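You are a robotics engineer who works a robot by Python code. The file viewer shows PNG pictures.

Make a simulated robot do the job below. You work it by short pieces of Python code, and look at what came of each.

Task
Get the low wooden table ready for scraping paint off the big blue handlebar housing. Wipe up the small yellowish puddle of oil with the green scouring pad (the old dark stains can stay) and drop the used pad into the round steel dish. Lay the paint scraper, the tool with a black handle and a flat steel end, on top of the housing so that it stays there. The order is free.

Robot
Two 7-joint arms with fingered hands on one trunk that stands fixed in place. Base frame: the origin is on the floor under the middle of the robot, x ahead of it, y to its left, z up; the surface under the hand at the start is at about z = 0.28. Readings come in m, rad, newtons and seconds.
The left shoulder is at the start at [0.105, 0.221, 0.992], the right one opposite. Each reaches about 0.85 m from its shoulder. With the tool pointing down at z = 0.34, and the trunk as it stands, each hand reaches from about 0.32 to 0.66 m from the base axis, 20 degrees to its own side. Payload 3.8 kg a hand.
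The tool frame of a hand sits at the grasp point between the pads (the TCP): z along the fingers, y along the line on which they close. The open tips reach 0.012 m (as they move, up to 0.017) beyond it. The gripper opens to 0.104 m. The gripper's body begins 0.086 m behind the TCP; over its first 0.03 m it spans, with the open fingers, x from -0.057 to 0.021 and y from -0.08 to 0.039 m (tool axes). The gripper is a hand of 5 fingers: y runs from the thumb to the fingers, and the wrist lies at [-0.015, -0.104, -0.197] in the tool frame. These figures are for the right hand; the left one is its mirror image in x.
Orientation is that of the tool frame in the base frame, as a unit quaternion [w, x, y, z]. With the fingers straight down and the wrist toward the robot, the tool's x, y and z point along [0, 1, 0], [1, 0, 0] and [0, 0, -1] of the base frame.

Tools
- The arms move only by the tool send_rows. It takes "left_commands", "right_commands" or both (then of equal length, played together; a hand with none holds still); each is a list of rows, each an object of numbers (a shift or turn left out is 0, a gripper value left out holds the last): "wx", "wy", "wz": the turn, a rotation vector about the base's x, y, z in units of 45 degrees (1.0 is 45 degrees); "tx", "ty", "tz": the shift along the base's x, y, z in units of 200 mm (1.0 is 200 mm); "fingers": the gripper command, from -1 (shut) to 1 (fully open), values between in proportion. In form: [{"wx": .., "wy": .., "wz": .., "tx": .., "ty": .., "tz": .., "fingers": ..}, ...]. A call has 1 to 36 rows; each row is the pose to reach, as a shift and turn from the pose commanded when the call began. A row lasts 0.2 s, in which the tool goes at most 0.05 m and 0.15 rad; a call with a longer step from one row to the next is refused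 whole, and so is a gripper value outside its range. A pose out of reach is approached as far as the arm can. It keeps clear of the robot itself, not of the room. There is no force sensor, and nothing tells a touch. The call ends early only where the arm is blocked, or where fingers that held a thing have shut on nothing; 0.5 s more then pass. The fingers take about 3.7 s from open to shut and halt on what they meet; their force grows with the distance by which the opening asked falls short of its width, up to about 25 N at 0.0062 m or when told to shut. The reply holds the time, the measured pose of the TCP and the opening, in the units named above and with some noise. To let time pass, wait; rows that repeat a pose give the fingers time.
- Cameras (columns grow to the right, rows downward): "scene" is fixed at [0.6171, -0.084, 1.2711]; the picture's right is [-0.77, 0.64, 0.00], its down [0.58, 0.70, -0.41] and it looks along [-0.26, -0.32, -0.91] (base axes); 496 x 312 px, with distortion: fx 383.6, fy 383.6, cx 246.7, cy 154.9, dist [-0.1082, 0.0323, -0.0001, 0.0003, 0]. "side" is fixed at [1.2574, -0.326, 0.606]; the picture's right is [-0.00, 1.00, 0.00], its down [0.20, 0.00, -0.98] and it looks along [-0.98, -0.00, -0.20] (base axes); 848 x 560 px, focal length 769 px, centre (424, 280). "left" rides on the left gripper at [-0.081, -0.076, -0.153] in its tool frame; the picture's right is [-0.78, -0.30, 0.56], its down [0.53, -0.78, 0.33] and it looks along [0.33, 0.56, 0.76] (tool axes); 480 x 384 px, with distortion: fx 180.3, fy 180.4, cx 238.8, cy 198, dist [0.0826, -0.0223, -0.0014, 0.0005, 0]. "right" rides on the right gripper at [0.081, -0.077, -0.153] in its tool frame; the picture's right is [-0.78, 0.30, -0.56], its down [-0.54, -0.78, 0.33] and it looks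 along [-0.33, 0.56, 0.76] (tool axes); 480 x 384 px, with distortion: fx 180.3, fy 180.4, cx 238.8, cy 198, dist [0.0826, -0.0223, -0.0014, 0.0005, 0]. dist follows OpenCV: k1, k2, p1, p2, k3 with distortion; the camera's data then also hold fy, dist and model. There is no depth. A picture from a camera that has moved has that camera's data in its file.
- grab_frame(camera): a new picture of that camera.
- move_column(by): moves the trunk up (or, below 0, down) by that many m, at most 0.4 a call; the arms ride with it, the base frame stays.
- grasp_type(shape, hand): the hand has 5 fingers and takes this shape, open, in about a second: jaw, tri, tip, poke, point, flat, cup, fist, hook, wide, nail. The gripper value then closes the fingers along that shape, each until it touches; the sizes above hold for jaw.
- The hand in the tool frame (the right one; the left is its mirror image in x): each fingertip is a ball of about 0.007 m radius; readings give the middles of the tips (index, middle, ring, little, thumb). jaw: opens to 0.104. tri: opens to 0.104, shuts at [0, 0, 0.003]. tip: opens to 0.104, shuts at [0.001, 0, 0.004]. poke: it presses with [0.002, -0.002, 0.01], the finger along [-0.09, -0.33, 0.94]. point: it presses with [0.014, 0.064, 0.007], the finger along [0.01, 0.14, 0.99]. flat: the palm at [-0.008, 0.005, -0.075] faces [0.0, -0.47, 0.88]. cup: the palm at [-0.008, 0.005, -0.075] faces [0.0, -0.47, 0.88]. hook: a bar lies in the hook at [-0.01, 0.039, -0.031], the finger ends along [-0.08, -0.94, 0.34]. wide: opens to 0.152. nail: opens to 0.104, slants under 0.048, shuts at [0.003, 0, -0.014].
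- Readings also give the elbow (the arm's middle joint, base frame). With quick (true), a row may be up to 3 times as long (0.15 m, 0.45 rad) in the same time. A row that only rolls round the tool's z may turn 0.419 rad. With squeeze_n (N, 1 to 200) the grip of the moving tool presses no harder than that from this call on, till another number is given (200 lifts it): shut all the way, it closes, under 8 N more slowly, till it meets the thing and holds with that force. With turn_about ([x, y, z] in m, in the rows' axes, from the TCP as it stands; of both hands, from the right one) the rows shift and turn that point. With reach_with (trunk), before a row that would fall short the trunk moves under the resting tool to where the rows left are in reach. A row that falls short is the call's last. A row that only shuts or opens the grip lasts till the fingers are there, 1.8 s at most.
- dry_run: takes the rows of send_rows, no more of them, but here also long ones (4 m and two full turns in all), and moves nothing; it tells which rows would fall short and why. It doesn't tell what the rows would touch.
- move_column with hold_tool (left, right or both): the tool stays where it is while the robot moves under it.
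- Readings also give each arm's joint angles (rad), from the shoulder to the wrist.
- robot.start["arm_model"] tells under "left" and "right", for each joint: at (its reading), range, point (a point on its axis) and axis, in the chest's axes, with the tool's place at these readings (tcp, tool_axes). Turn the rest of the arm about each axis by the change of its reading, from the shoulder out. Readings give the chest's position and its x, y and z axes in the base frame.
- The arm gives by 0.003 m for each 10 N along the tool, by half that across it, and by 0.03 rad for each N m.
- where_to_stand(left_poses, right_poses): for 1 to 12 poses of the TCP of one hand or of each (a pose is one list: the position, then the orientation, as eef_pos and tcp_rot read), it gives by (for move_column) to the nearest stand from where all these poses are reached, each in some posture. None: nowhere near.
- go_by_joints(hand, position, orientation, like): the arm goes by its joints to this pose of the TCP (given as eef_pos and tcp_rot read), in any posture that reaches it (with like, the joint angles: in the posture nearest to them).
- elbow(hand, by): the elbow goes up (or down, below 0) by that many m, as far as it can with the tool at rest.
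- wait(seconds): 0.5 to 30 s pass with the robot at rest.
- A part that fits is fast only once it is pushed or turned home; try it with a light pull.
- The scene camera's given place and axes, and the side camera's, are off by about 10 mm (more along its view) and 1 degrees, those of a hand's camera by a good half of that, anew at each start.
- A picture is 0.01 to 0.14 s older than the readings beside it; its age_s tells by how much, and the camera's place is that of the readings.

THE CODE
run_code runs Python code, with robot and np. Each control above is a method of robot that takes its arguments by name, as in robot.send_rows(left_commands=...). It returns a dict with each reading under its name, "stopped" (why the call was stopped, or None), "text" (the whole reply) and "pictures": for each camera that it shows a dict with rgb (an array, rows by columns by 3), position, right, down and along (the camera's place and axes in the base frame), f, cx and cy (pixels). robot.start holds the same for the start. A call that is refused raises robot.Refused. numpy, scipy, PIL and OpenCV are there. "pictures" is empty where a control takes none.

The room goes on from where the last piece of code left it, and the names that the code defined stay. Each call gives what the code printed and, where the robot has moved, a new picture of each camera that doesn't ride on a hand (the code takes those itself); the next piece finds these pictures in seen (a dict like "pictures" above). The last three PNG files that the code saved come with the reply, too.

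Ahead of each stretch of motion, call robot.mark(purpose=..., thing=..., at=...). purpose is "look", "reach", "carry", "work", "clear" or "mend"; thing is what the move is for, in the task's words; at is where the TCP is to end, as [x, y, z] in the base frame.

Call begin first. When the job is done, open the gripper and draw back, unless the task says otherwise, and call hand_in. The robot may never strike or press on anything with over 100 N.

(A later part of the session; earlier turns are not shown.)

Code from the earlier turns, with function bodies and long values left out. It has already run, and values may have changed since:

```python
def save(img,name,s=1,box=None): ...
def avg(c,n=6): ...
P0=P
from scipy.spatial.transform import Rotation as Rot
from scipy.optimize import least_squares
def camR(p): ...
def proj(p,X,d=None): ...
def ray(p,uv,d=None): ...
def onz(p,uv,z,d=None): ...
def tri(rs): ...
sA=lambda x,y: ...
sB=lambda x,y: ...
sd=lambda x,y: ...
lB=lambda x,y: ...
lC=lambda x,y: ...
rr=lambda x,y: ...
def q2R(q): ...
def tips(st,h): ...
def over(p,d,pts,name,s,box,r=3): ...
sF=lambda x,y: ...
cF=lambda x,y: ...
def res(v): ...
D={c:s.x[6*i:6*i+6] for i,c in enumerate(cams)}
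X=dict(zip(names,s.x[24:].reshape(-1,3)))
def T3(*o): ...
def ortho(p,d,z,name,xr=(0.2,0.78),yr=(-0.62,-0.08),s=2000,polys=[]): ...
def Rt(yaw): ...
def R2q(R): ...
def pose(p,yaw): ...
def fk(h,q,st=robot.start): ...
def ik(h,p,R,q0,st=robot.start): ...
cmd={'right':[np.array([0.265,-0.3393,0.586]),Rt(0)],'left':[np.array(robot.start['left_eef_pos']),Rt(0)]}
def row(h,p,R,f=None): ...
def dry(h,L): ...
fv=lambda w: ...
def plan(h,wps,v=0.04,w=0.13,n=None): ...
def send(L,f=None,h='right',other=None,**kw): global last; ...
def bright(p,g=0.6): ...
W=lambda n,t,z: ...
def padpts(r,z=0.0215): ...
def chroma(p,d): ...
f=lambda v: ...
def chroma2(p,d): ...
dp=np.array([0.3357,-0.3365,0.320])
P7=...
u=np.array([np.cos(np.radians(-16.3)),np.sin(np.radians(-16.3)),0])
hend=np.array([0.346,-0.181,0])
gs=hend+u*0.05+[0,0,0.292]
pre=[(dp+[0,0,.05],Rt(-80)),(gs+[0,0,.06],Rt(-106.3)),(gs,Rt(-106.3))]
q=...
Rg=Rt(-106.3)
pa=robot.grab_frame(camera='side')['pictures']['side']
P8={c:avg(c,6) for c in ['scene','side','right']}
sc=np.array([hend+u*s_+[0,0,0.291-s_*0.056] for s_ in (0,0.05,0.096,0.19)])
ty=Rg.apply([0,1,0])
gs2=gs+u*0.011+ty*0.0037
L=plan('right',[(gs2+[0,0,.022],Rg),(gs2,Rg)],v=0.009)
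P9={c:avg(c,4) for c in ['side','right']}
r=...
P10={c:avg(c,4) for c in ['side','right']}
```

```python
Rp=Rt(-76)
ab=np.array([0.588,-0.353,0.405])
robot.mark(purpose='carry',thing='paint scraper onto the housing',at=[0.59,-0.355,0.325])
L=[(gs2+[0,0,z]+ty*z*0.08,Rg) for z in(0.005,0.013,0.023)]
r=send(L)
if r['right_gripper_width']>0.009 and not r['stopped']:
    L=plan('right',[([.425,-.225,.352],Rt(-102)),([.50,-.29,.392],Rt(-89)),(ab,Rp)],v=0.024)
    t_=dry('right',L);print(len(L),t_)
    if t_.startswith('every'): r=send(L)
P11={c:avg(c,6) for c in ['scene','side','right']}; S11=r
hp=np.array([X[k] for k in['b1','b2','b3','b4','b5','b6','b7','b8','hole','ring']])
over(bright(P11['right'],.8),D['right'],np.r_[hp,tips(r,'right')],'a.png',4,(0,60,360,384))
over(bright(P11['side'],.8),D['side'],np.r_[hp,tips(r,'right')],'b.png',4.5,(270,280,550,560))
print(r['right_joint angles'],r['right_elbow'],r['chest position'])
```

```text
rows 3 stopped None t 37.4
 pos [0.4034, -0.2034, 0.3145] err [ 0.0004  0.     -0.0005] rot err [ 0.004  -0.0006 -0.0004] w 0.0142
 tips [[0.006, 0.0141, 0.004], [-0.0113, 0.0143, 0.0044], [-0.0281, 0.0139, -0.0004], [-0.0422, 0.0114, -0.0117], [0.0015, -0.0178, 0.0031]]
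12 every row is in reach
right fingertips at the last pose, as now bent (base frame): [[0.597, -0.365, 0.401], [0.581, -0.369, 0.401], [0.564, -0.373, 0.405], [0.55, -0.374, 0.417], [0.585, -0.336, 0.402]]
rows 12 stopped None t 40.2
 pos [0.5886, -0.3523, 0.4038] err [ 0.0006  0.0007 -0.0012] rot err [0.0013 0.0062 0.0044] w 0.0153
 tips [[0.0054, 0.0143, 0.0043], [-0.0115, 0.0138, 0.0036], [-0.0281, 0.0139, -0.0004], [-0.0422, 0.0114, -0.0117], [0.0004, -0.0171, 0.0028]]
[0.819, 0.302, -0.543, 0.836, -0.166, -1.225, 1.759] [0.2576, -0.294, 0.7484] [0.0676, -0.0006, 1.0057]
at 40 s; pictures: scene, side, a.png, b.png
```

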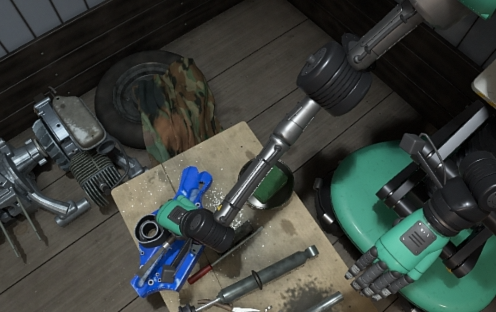

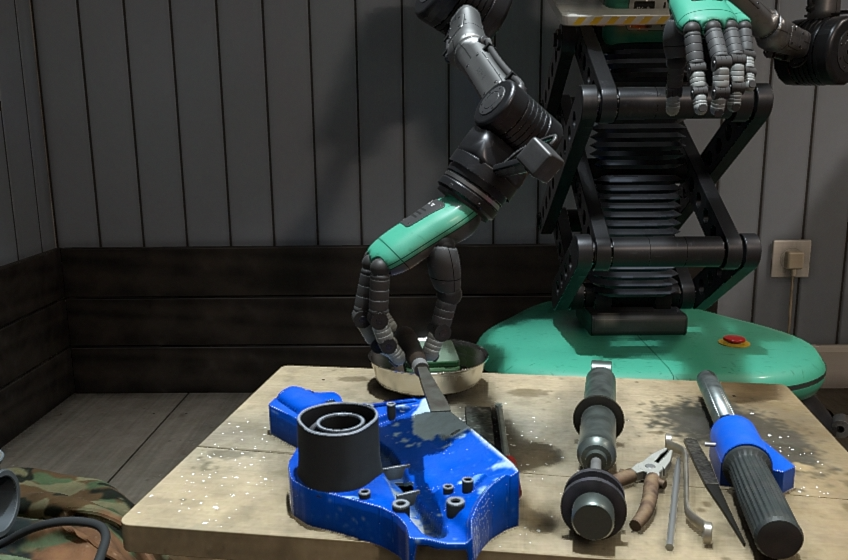

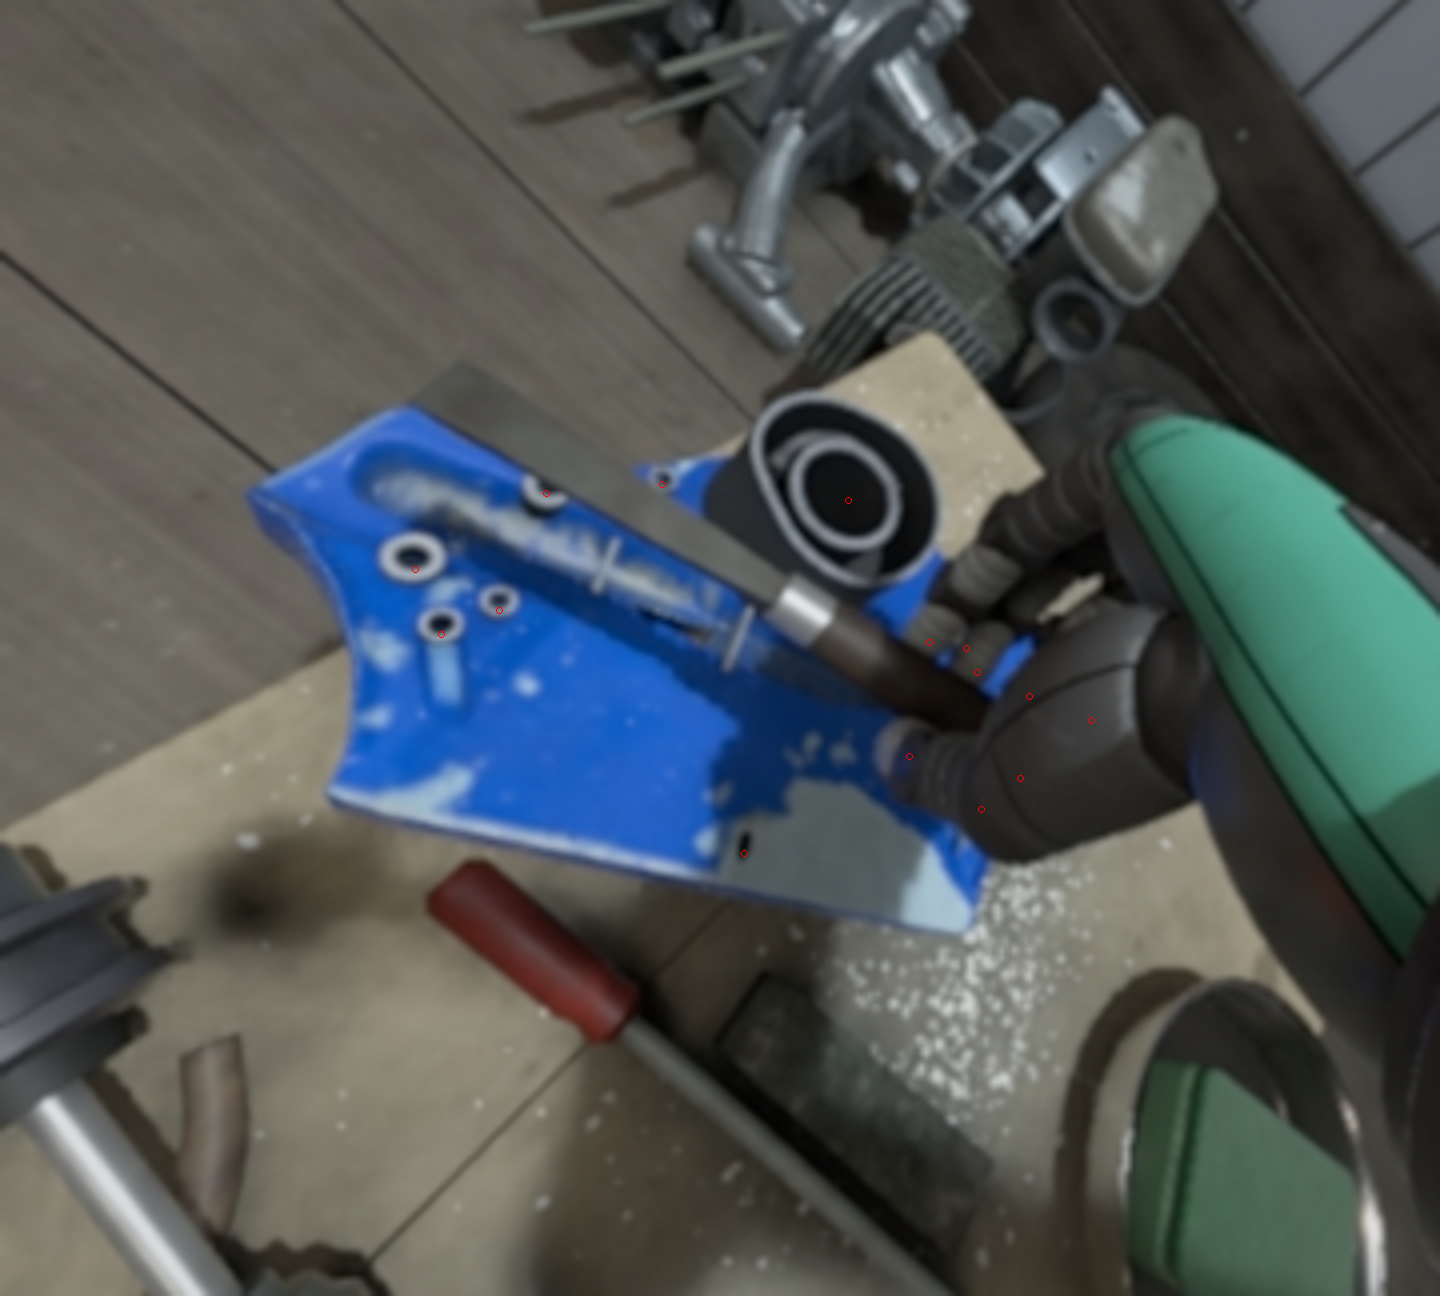

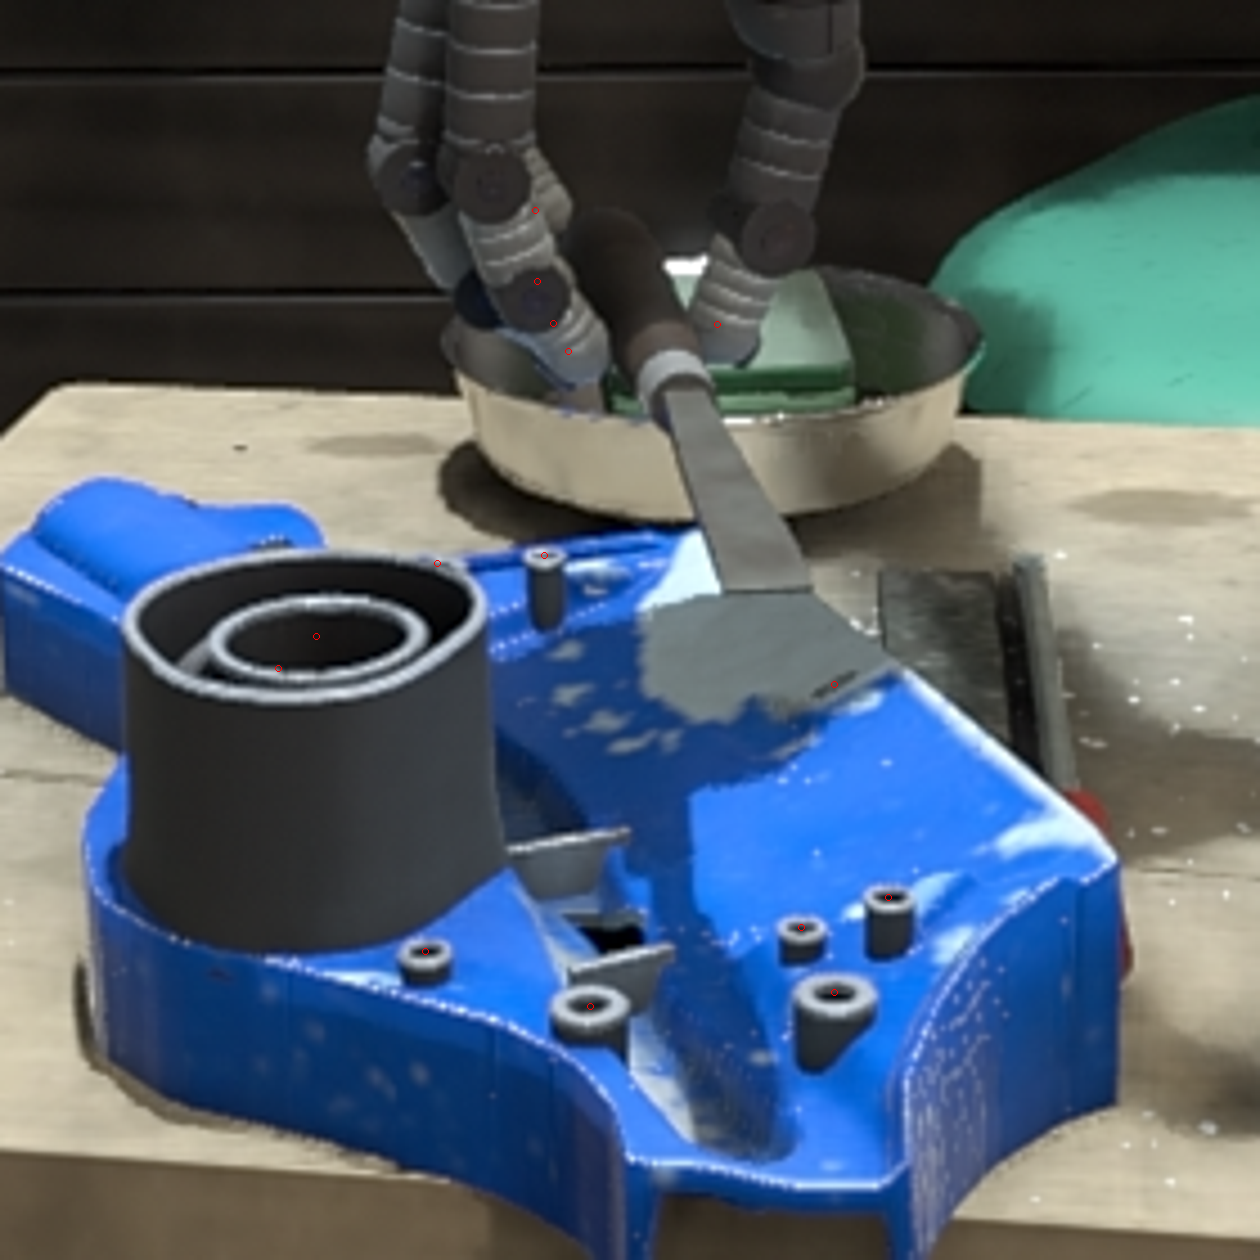

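```python
h4=lambda x,y:(x/4,60+y/4); s45=lambda x,y:(270+x/4.5,280+y/4.5)
def localcal(p,m):
    f=lambda d:np.r_[np.concatenate([(proj(p,X[k],d)[0]-uv)/0.5 for k,uv in m.items()]),(d-D['right'])/np.r_[.003,.003,.003,.008,.008,.008]]
    s=least_squares(f,D['right']); print('cal',s.x,np.abs(s.fun).max()); return s.x
d11=localcal(P11['right'],{'b1':h4(412,556),'b4':h4(498,600),'b5':h4(440,624),'b3':h4(663,478),'hole':h4(744,845),'ring':h4(844,493)})
d8=localcal(P8['right'],{'b6':(451/3,146/3),'b7':(498/3,150/3),'b8':(381/3,26/3),'hole':(131/3,120/3),'file1':(610/3,478/3),'fl1':(663/3,602/3),'fl4':(700/3,300/3),'file3':(308/3,340/3),'blade1':(293/3,498/3),'blade2':(258/3,527/3)})
d7=localcal(P7['right'],{'b6':(311/3,191/3),'b7':(414/3,229/3),'b8':(355/3,95/3),'file1':(364/3,631/3),'file2':(274/3,700/3),'fl1':(329/3,856/3),'fl4':(687/3,465/3)})
r11=lambda x,y:ray(P11['right'],h4(x,y),d11); rs=lambda x,y:ray(P11['side'],s45(x,y),D['side'])
r8=lambda x,y:ray(P8['right'],(x/3,y/3),d8); r7=lambda x,y:ray(P7['right'],(x/3,y/3),d7); rsc=lambda x,y:ray(P0['scene'],sA(x,y)[1],D['scene'])
def tr(n,*rs_):
    x=tri(rs_); print(n,x,[round(float(np.linalg.norm(np.cross(x-c,v)))*1000,1) for c,v in rs_]); return x
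b1_=tr('blade-',r11(463,360),rs(722,592)); b2_=tr('blade+',r11(412,400),rs(811,588)); fe=tr('ferr front',r11(782,590),rs(683,392))
tr('f1',r7(246,196),r8(394,164),rsc(500,293),rs(564,651))
tr('f2',r7(176,142),r8(328,130),rsc(458,330),rs(572,691))
tr('f3',r7(88,97),r8(260,106),rsc(434,376),rs(607,720),r11(843,750))
tr('f4',r7(25,65),r8(208,91),rsc(417,408),rs(628,746),r11(810,745))
tr('f5',r11(526,684),rsc(302,648))
tr('rib2a',r11(729,670),rs(628,832)); tr('rib2b',r11(752,607),rs(508,853))
tr('rib3a',r11(597,593),rs(672,948)); tr('rib3b',r11(617,539),rs(570,971))
tr('rib1a',r7(258,140),r8(358,101),rsc(431,277)); tr('rib1b',r7(283,92),r8(339,46),rsc(367,259))
tr('speck',r11(630,719),rs(817,853))
Ri=q2R(S11['right_tcp_rot']).inv(); p_=np.array(S11['right_eef_pos'])
inh=Ri.apply(np.array([b1_,b2_,fe])-p_); print(inh)
ortho(bright(P11['right'],.7),d11,0.311,'a.png',(0.49,0.76),(-0.46,-0.25),4500,polys=[[b1_,b2_,fe-(0.5*(b1_+b2_)-fe)*1.37,b1_]])
ortho(bright(P0['scene'],.7),D['scene'],0.311,'b.png',(0.49,0.76),(-0.46,-0.25),4500,polys=[[b1_,b2_,fe-(0.5*(b1_+b2_)-fe)*1.37,b1_]])
```

```text
cal [ 0.0029  0.0007 -0.0043 -0.0052 -0.0082 -0.0053] 1.5119217396009503
cal [ 0.0061  0.0023 -0.0053 -0.0073 -0.0041 -0.0048] 1.8947071502267363
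cal [ 0.0062  0.0011 -0.0048 -0.0061 -0.0033 -0.0095] 2.00294034562242
blade- [ 0.7161 -0.3337  0.3953] [0.2, 0.2]
blade+ [ 0.7136 -0.3196  0.3952] [0.2, 0.2]
ferr front [ 0.6345 -0.3415  0.4031] [0.0, 0.0]
f1 [ 0.5357 -0.3697  0.312 ] [0.3, 0.1, 0.5, 0.4]
f2 [ 0.5553 -0.3678  0.3109] [0.2, 0.2, 0.2, 0.3]
f3 [ 0.5714 -0.3597  0.3112] [0.4, 0.3, 0.3, 0.3, 0.9]
f4 [ 0.5827 -0.3541  0.3104] [0.1, 0.4, 0.5, 0.5, 0.9]
f5 [ 0.6632 -0.3119  0.305 ] [0.1, 0.1]
rib2a [ 0.6217 -0.3539  0.3097] [0.6, 0.6]
rib2b [ 0.6312 -0.3767  0.31  ] [0.7, 0.7]
rib3a [ 0.6701 -0.3441  0.3096] [0.3, 0.3]
rib3b [ 0.6795 -0.362   0.3099] [0.2, 0.2]
rib1a [ 0.5519 -0.3897  0.3113] [0.3, 0.7, 0.5]
rib1b [ 0.565  -0.4108  0.3114] [0.9, 0.3, 1.2]
speck [ 0.6344 -0.319   0.3117] [2.3, 2.3]
[[ 0.1282  0.0134  0.0077]
 [ 0.1293 -0.0009  0.0079]
 [ 0.0472  0.0009  0.0005]]
at 40 s; pictures: a.png, b.png
```

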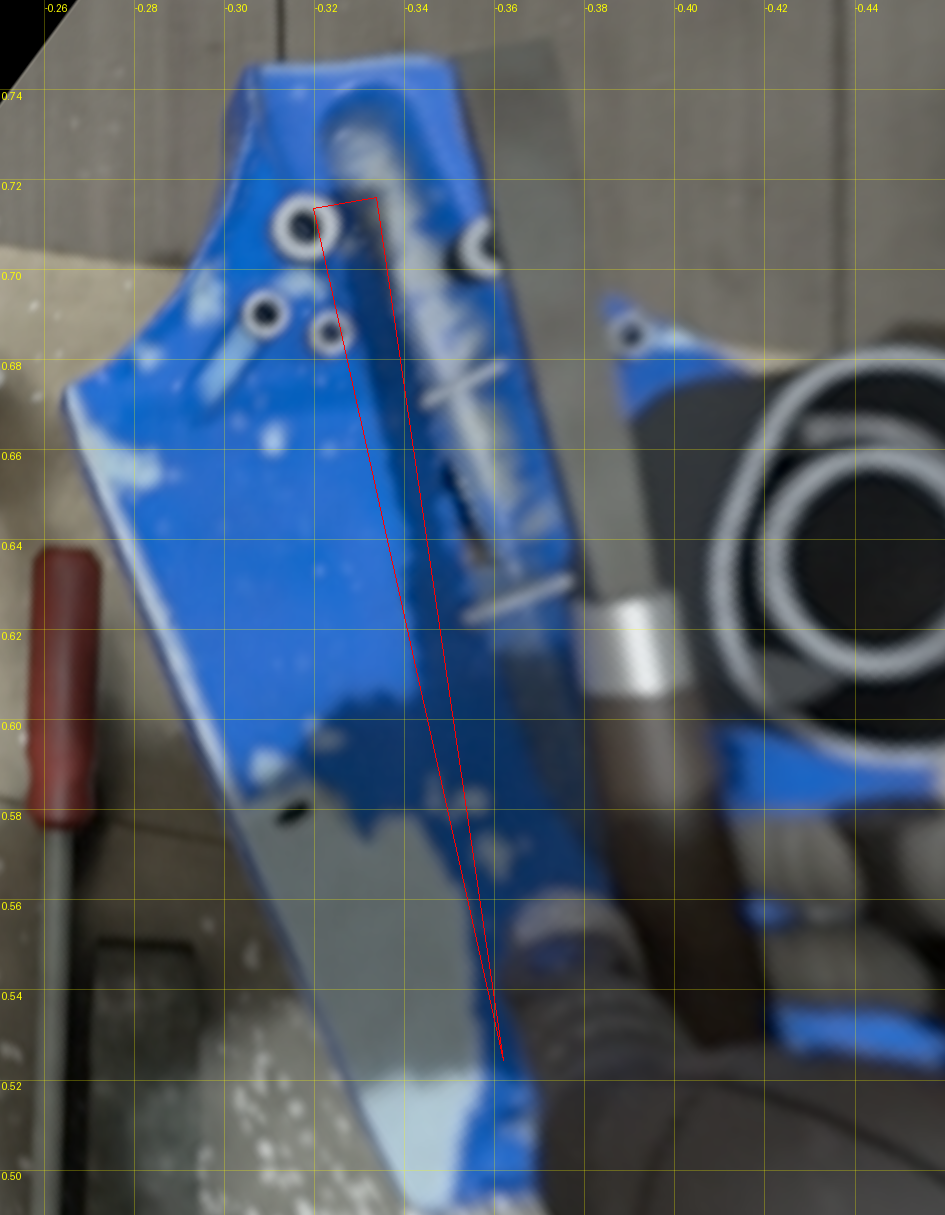

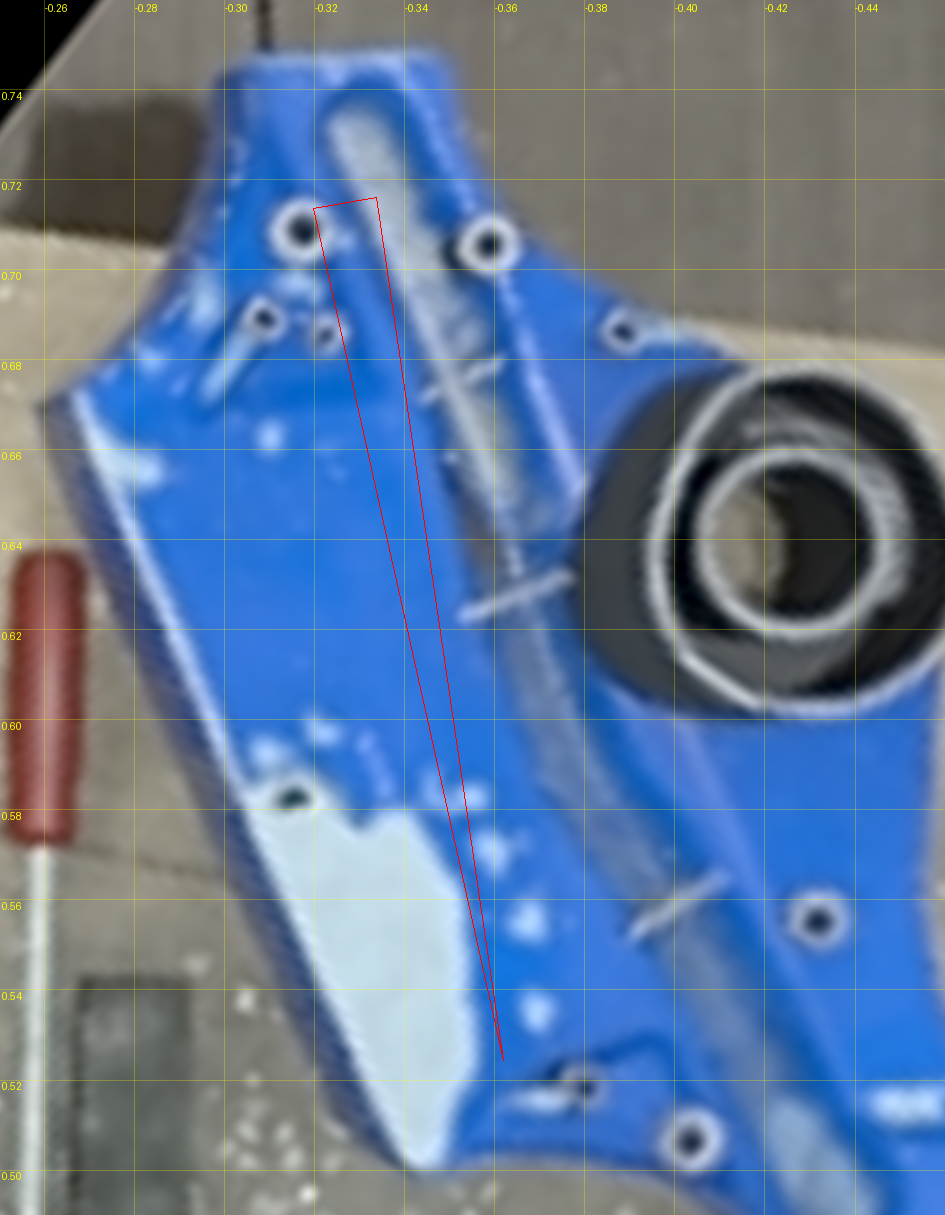

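```python
pl=np.array([0.5765,-0.3545,0.329]); Rq=Rt(-79.8)
t_=dry('right',[(pl+[0,0,.03],Rq),(pl-[0,0,.003],Rq)]);print(t_)
robot.mark(purpose='carry',thing='paint scraper onto the housing',at=pl.tolist())
if not t_.startswith('every'):
    r=robot.move_column(by=-0.05); print(r['text']); last=r
P12={c:avg(c,4) for c in ['side','right']}; S12=r
over(bright(P12['right'],.8),d11,np.r_[hp,tips(r,'right')],'a.png',4,(0,60,360,384))
over(bright(P12['side'],.8),D['side'],np.r_[hp,tips(r,'right')],'b.png',4.5,(270,280,550,560))
```

```text
right hand would fall short: row 2 (row 2: the arm is stretched; short by 0.027 m and 0.0 rad; the last pose is in reach with the trunk moved by -0.05 m; with reach_with the robot looks for a place from which the rows are in reach)
right fingertips at the last pose, as now bent (base frame): [[0.584, -0.367, 0.322], [0.568, -0.37, 0.323], [0.552, -0.373, 0.326], [0.537, -0.373, 0.338], [0.574, -0.338, 0.323]]
time_s: 41.5
left_eef_pos: [0.3615, -0.0447, 0.5949]
left_tcp_rot: [0.0, 0.707, 0.707, -0.001]
left_gripper_width: 0.1037
left_shape: jaw
left_fingertips: [[-0.0059, 0.0575, 0.0031], [0.0117, 0.0592, 0.0042], [0.0284, 0.0595, -0.0002], [0.0422, 0.0568, -0.0191], [-0.0004, -0.0589, 0.002]]
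left_joint angles: [0.302, 0.131, -1.052, 2.215, -0.569, -1.681, 0.88]
left_elbow: [0.1061, 0.2369, 0.6652]
left hand out of reach, approached as far as the arm can: row 1 (row 1: the arm would meet the robot's body; short by 0.024 m and 0.0 rad)
right_eef_pos: [0.5887, -0.3526, 0.3785]
right_tcp_rot: [-0.001, 0.992, 0.122, -0.002]
right_gripper_width: 0.0154
right_shape: jaw
right_fingertips: [[0.0049, 0.0127, 0.0028], [-0.0092, 0.013, 0.0031], [-0.0281, 0.0139, -0.0004], [-0.0422, 0.0114, -0.0117], [0.0004, -0.0171, 0.0028]]
right_joint angles: [0.803, 0.346, -0.534, 0.967, -0.155, -1.283, 1.759]
right_elbow: [0.2525, -0.3033, 0.7119]
trunk travel left (down, up): [-0.067, 0.39]
chest position: [0.0817, -0.0003, 0.9723]
chest axes: [[0.9232, 0.0, -0.3844], [0.0, 1.0, 0.0], [0.3844, 0.0, 0.9232]]
at 41 s; pictures: scene, side, a.png, b.png
```

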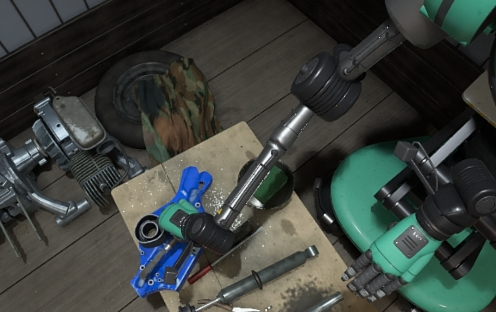

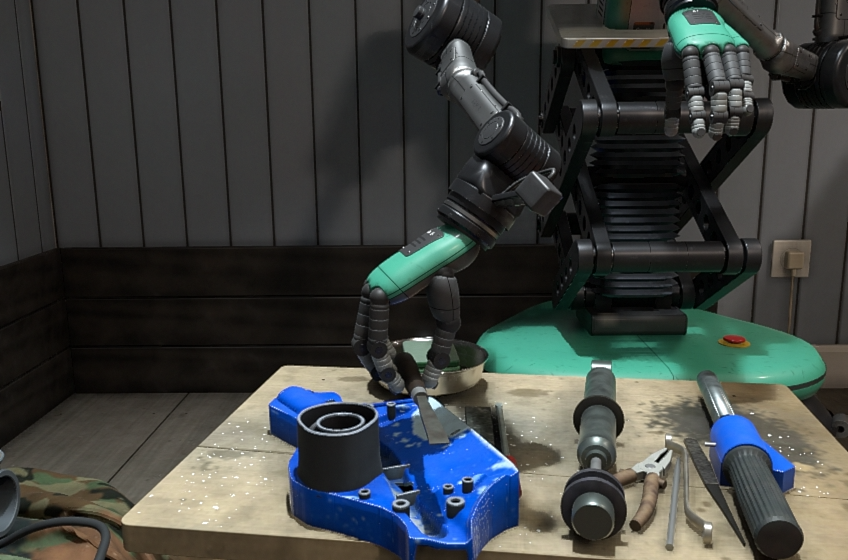

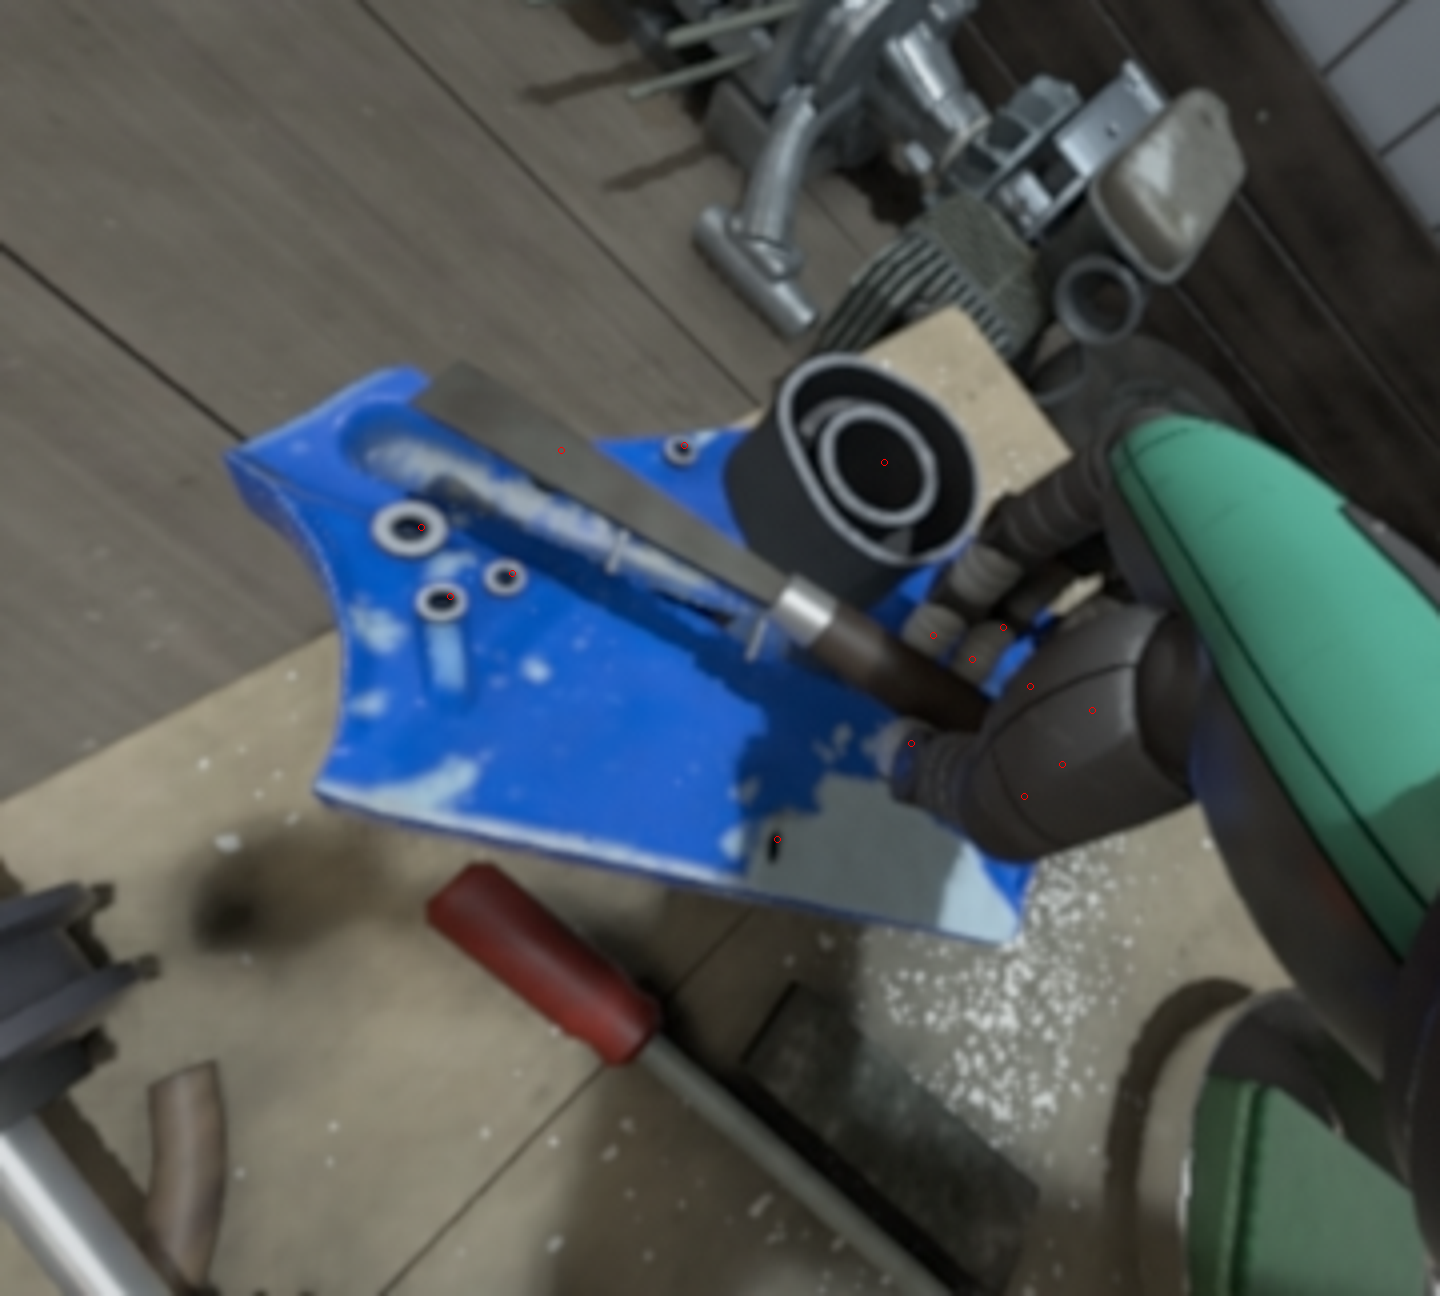

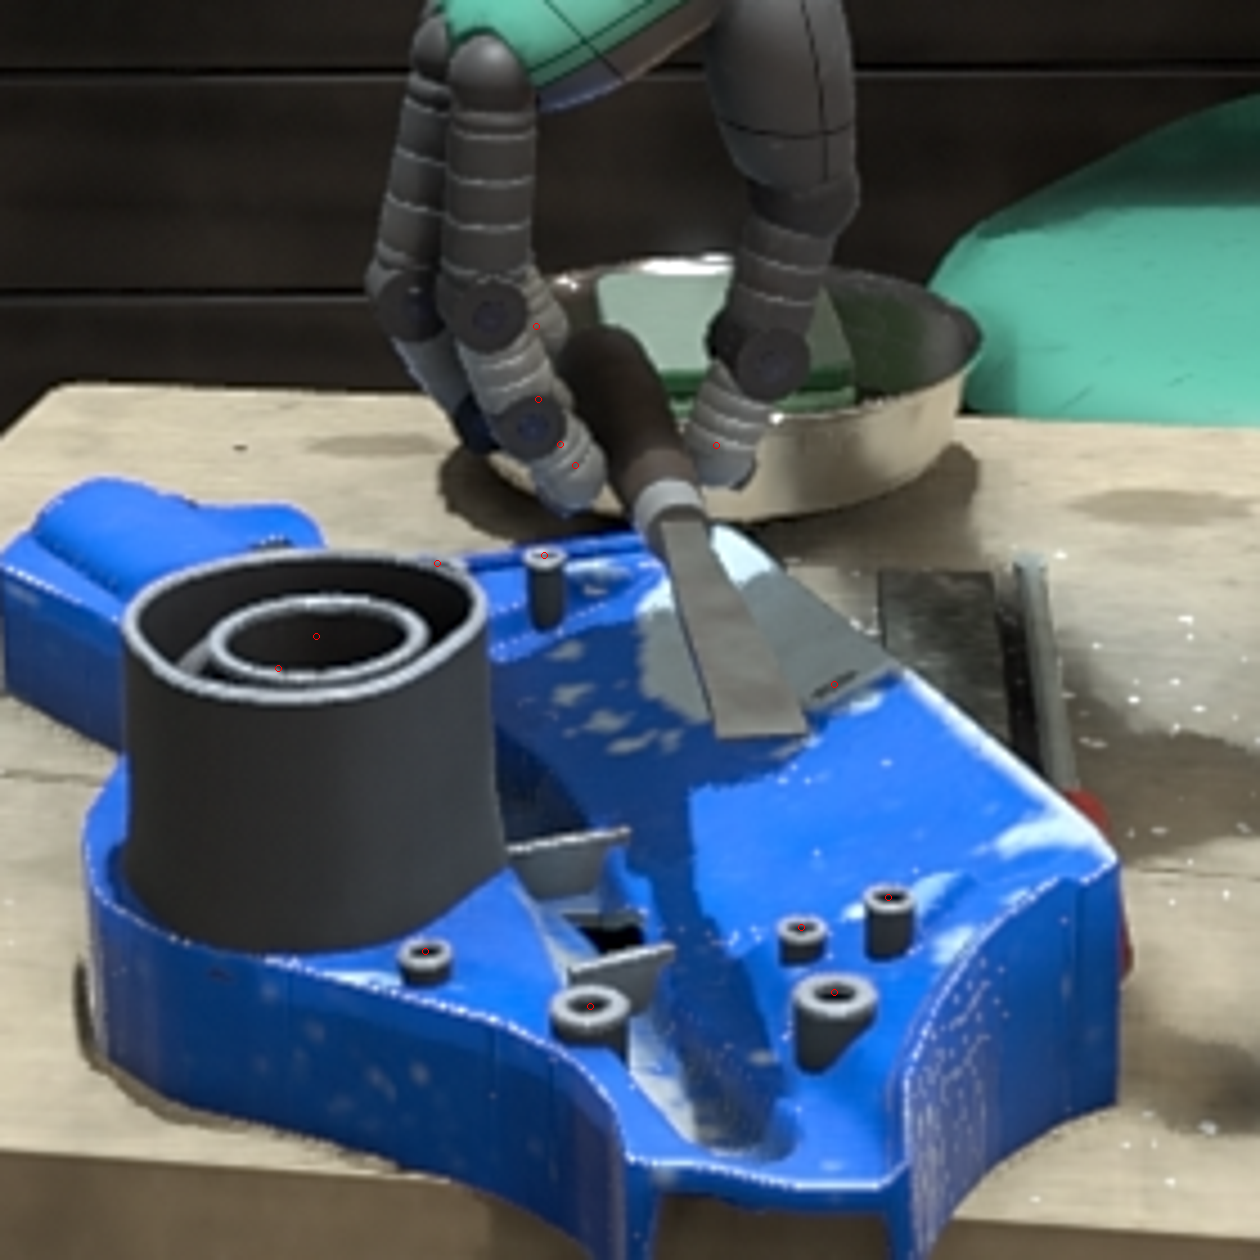

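```python
cmd['right'][0]=np.array([0.588,-0.353,0.379]); cmd['left'][0]=np.array(r['left_eef_pos'])
print(dry('right',[tuple(cmd['right'])])); print(cmd['right'][1].apply(r['right_fingertips'])+cmd['right'][0])
Rq=Rot.from_rotvec(-np.radians(2)*Rt(-79.8).apply([0,1,0]))*Rt(-79.8)
print('blade',Rq.apply(inh)+pl)
t_=dry('right',[(pl+[0,0,.03],Rq),(pl-[0,0,.004],Rq)]);print(t_)
if t_.startswith('every'):
    L=plan('right',[(pl+[0.001,0,.025],Rq),(pl+[0,0,.003],Rq)],v=0.009)
    r=send(L)
    P13={c:avg(c,4) for c in ['side','right']}; S13=r
    over(bright(P13['right'],.7),d11,np.r_[hp,tips(r,'right')],'a.png',4,(0,60,360,384))
    over(bright(P13['side'],.7),D['side'],np.r_[hp,tips(r,'right')],'b.png',6,(320,350,530,560))
```

```text
every row is in reach
right fingertips at the last pose, as now bent (base frame): [[0.596, -0.364, 0.376], [0.582, -0.369, 0.376], [0.564, -0.373, 0.379], [0.55, -0.374, 0.391], [0.584, -0.336, 0.376]]
[[ 0.5958 -0.3641  0.3762]
 [ 0.5822 -0.3678  0.3759]
 [ 0.5641 -0.3733  0.3794]
 [ 0.5498 -0.3743  0.3907]
 [ 0.5843 -0.3363  0.3762]]
blade [[ 0.7047 -0.3451  0.3168]
 [ 0.7032 -0.3308  0.3166]
 [ 0.623  -0.347   0.3269]]
every row is in reach
right fingertips at the last pose, as now bent (base frame): [[0.584, -0.366, 0.322], [0.569, -0.37, 0.322], [0.552, -0.373, 0.326], [0.538, -0.373, 0.338], [0.573, -0.338, 0.322]]
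rows 6 stopped None t 43.0
 pos [0.5764, -0.3541, 0.3315] err [-0.0001  0.0004 -0.0005] rot err [0.0092 0.     0.004 ] w 0.0154
 tips [[0.0049, 0.0127, 0.0028], [-0.0092, 0.013, 0.0031], [-0.0281, 0.0139, -0.0004], [-0.0422, 0.0114, -0.0117], [0.0004, -0.0171, 0.0028]]
at 43 s; pictures: scene, side, a.png, b.png
```

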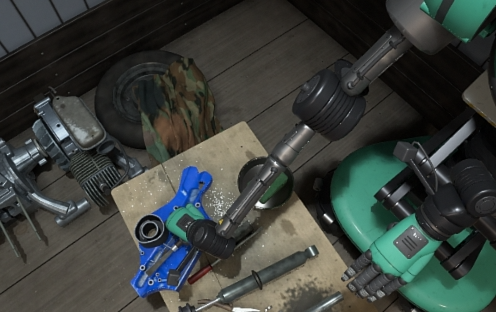

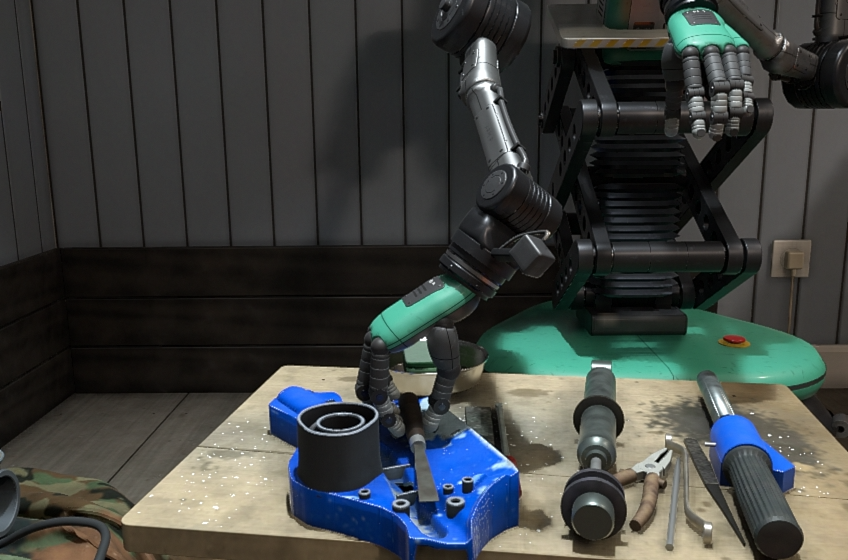

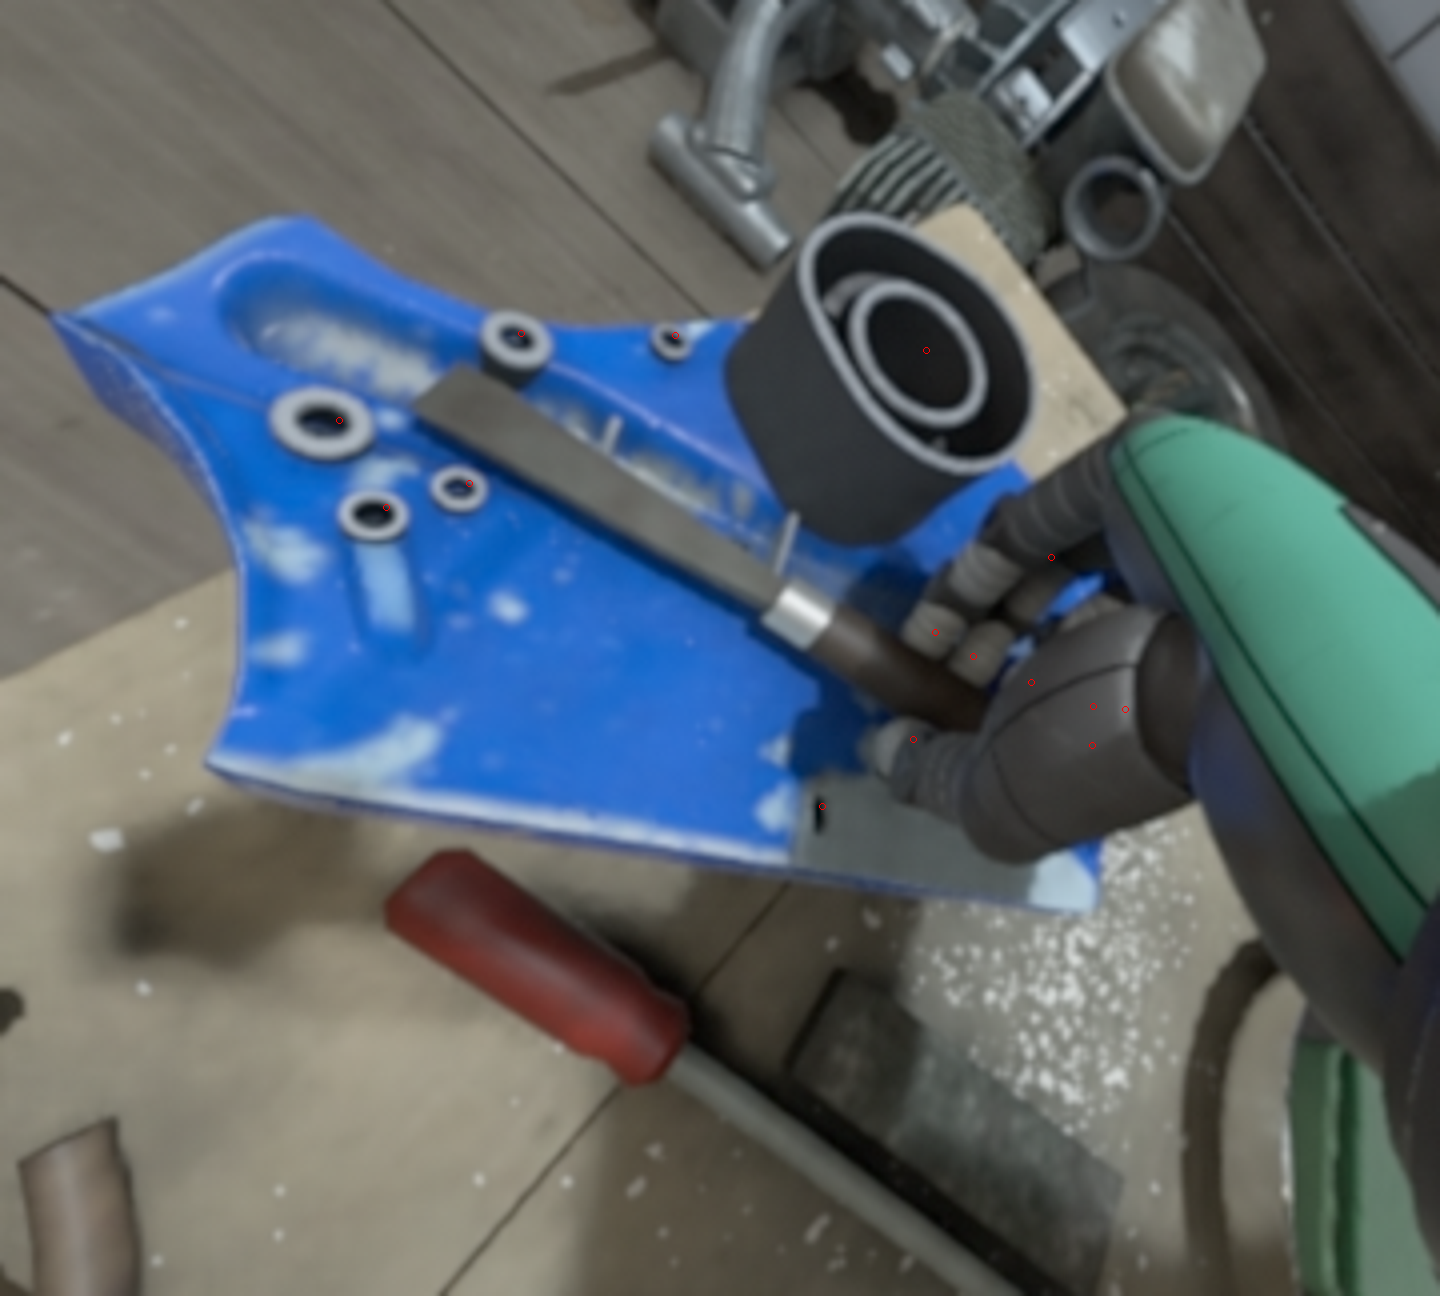

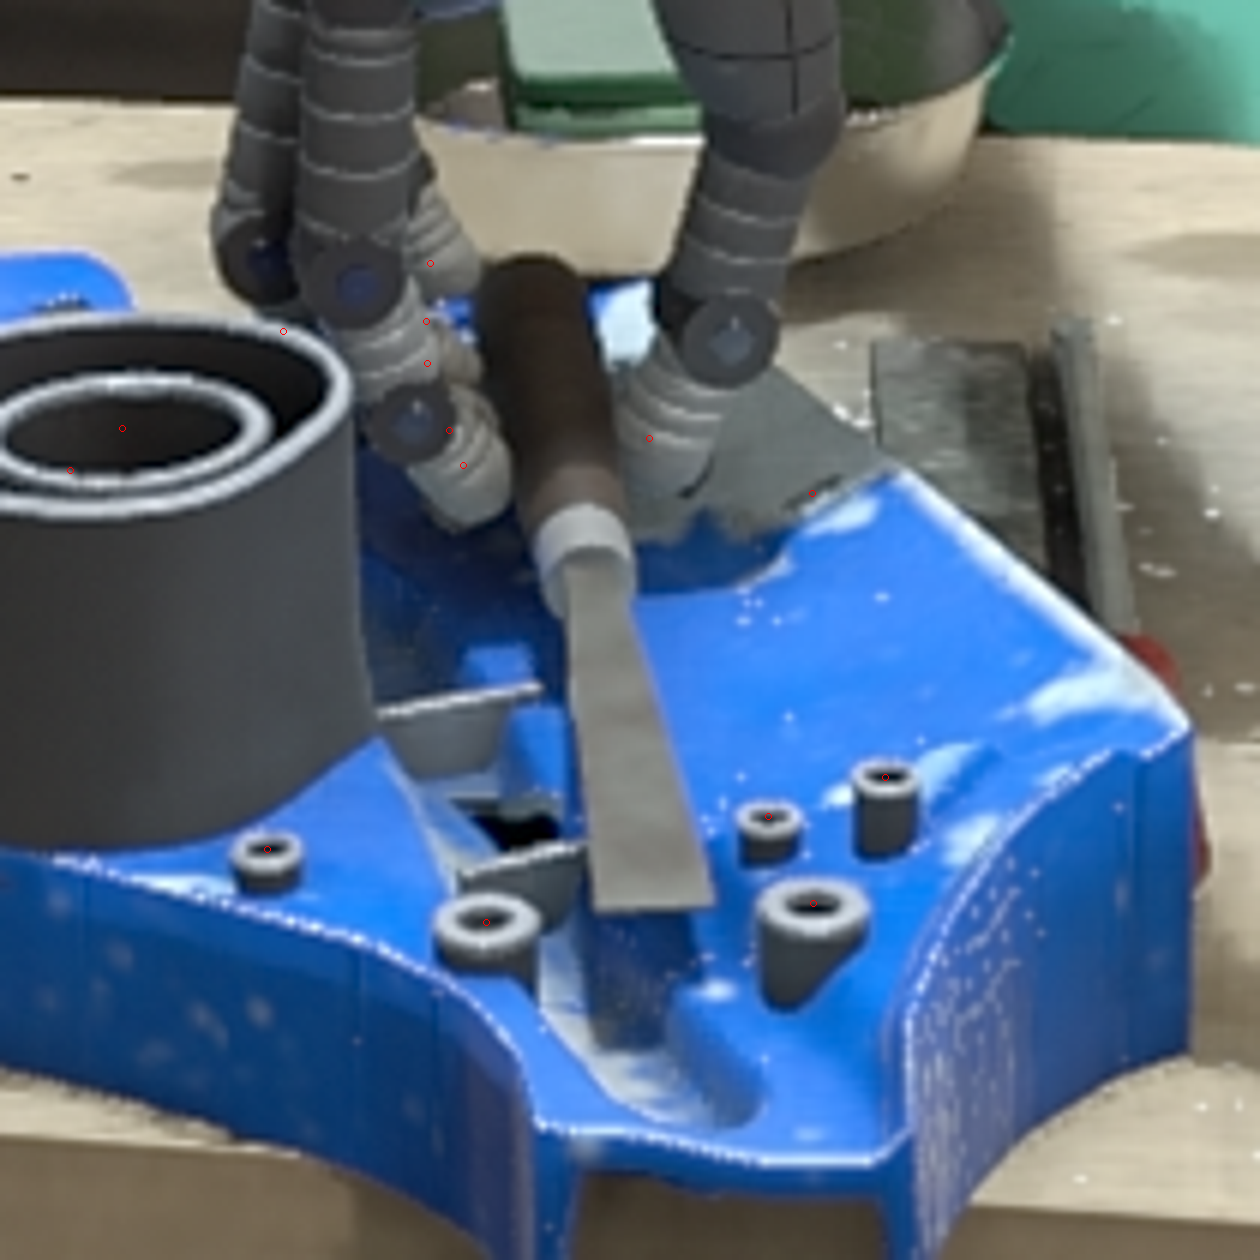

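```python
p2=pl+[0,0,-0.0012]
r=send([(pl+[0,0,.0005],Rq),(p2,Rq)])
robot.mark(purpose='clear',thing='paint scraper on the housing',at=p2.tolist())
r=send([(p2,Rq)],[fv(0.026)])
P14={c:avg(c,4) for c in ['side','right']}; S14=r
over(bright(P14['right'],.7),d11,np.r_[hp,tips(r,'right')],'a.png',4,(0,60,360,384))
over(bright(P14['side'],.7),D['side'],np.r_[hp,tips(r,'right')],'b.png',6,(320,350,530,560))
```

```text
rows 2 stopped None t 43.7
 pos [0.5784, -0.3548, 0.3295] err [ 0.0019 -0.0003  0.0017] rot err [ 0.0094 -0.0019  0.004 ] w 0.0148
 tips [[0.005, 0.0141, 0.0034], [-0.0108, 0.0144, 0.0038], [-0.0266, 0.0141, -0.0001], [-0.0422, 0.0114, -0.0117], [-0.0011, -0.0169, 0.0031]]
rows 1 stopped None t 45.2
 pos [0.5784, -0.3575, 0.3295] err [ 0.0019 -0.003   0.0017] rot err [-0.0031  0.003   0.0023] w 0.0268
 tips [[0.005, 0.0185, 0.004], [-0.0117, 0.0203, 0.0044], [-0.027, 0.019, -0.001], [-0.041, 0.0167, -0.0109], [-0.0017, -0.02, 0.0016]]
at 45 s; pictures: scene, side, a.png, b.png
```

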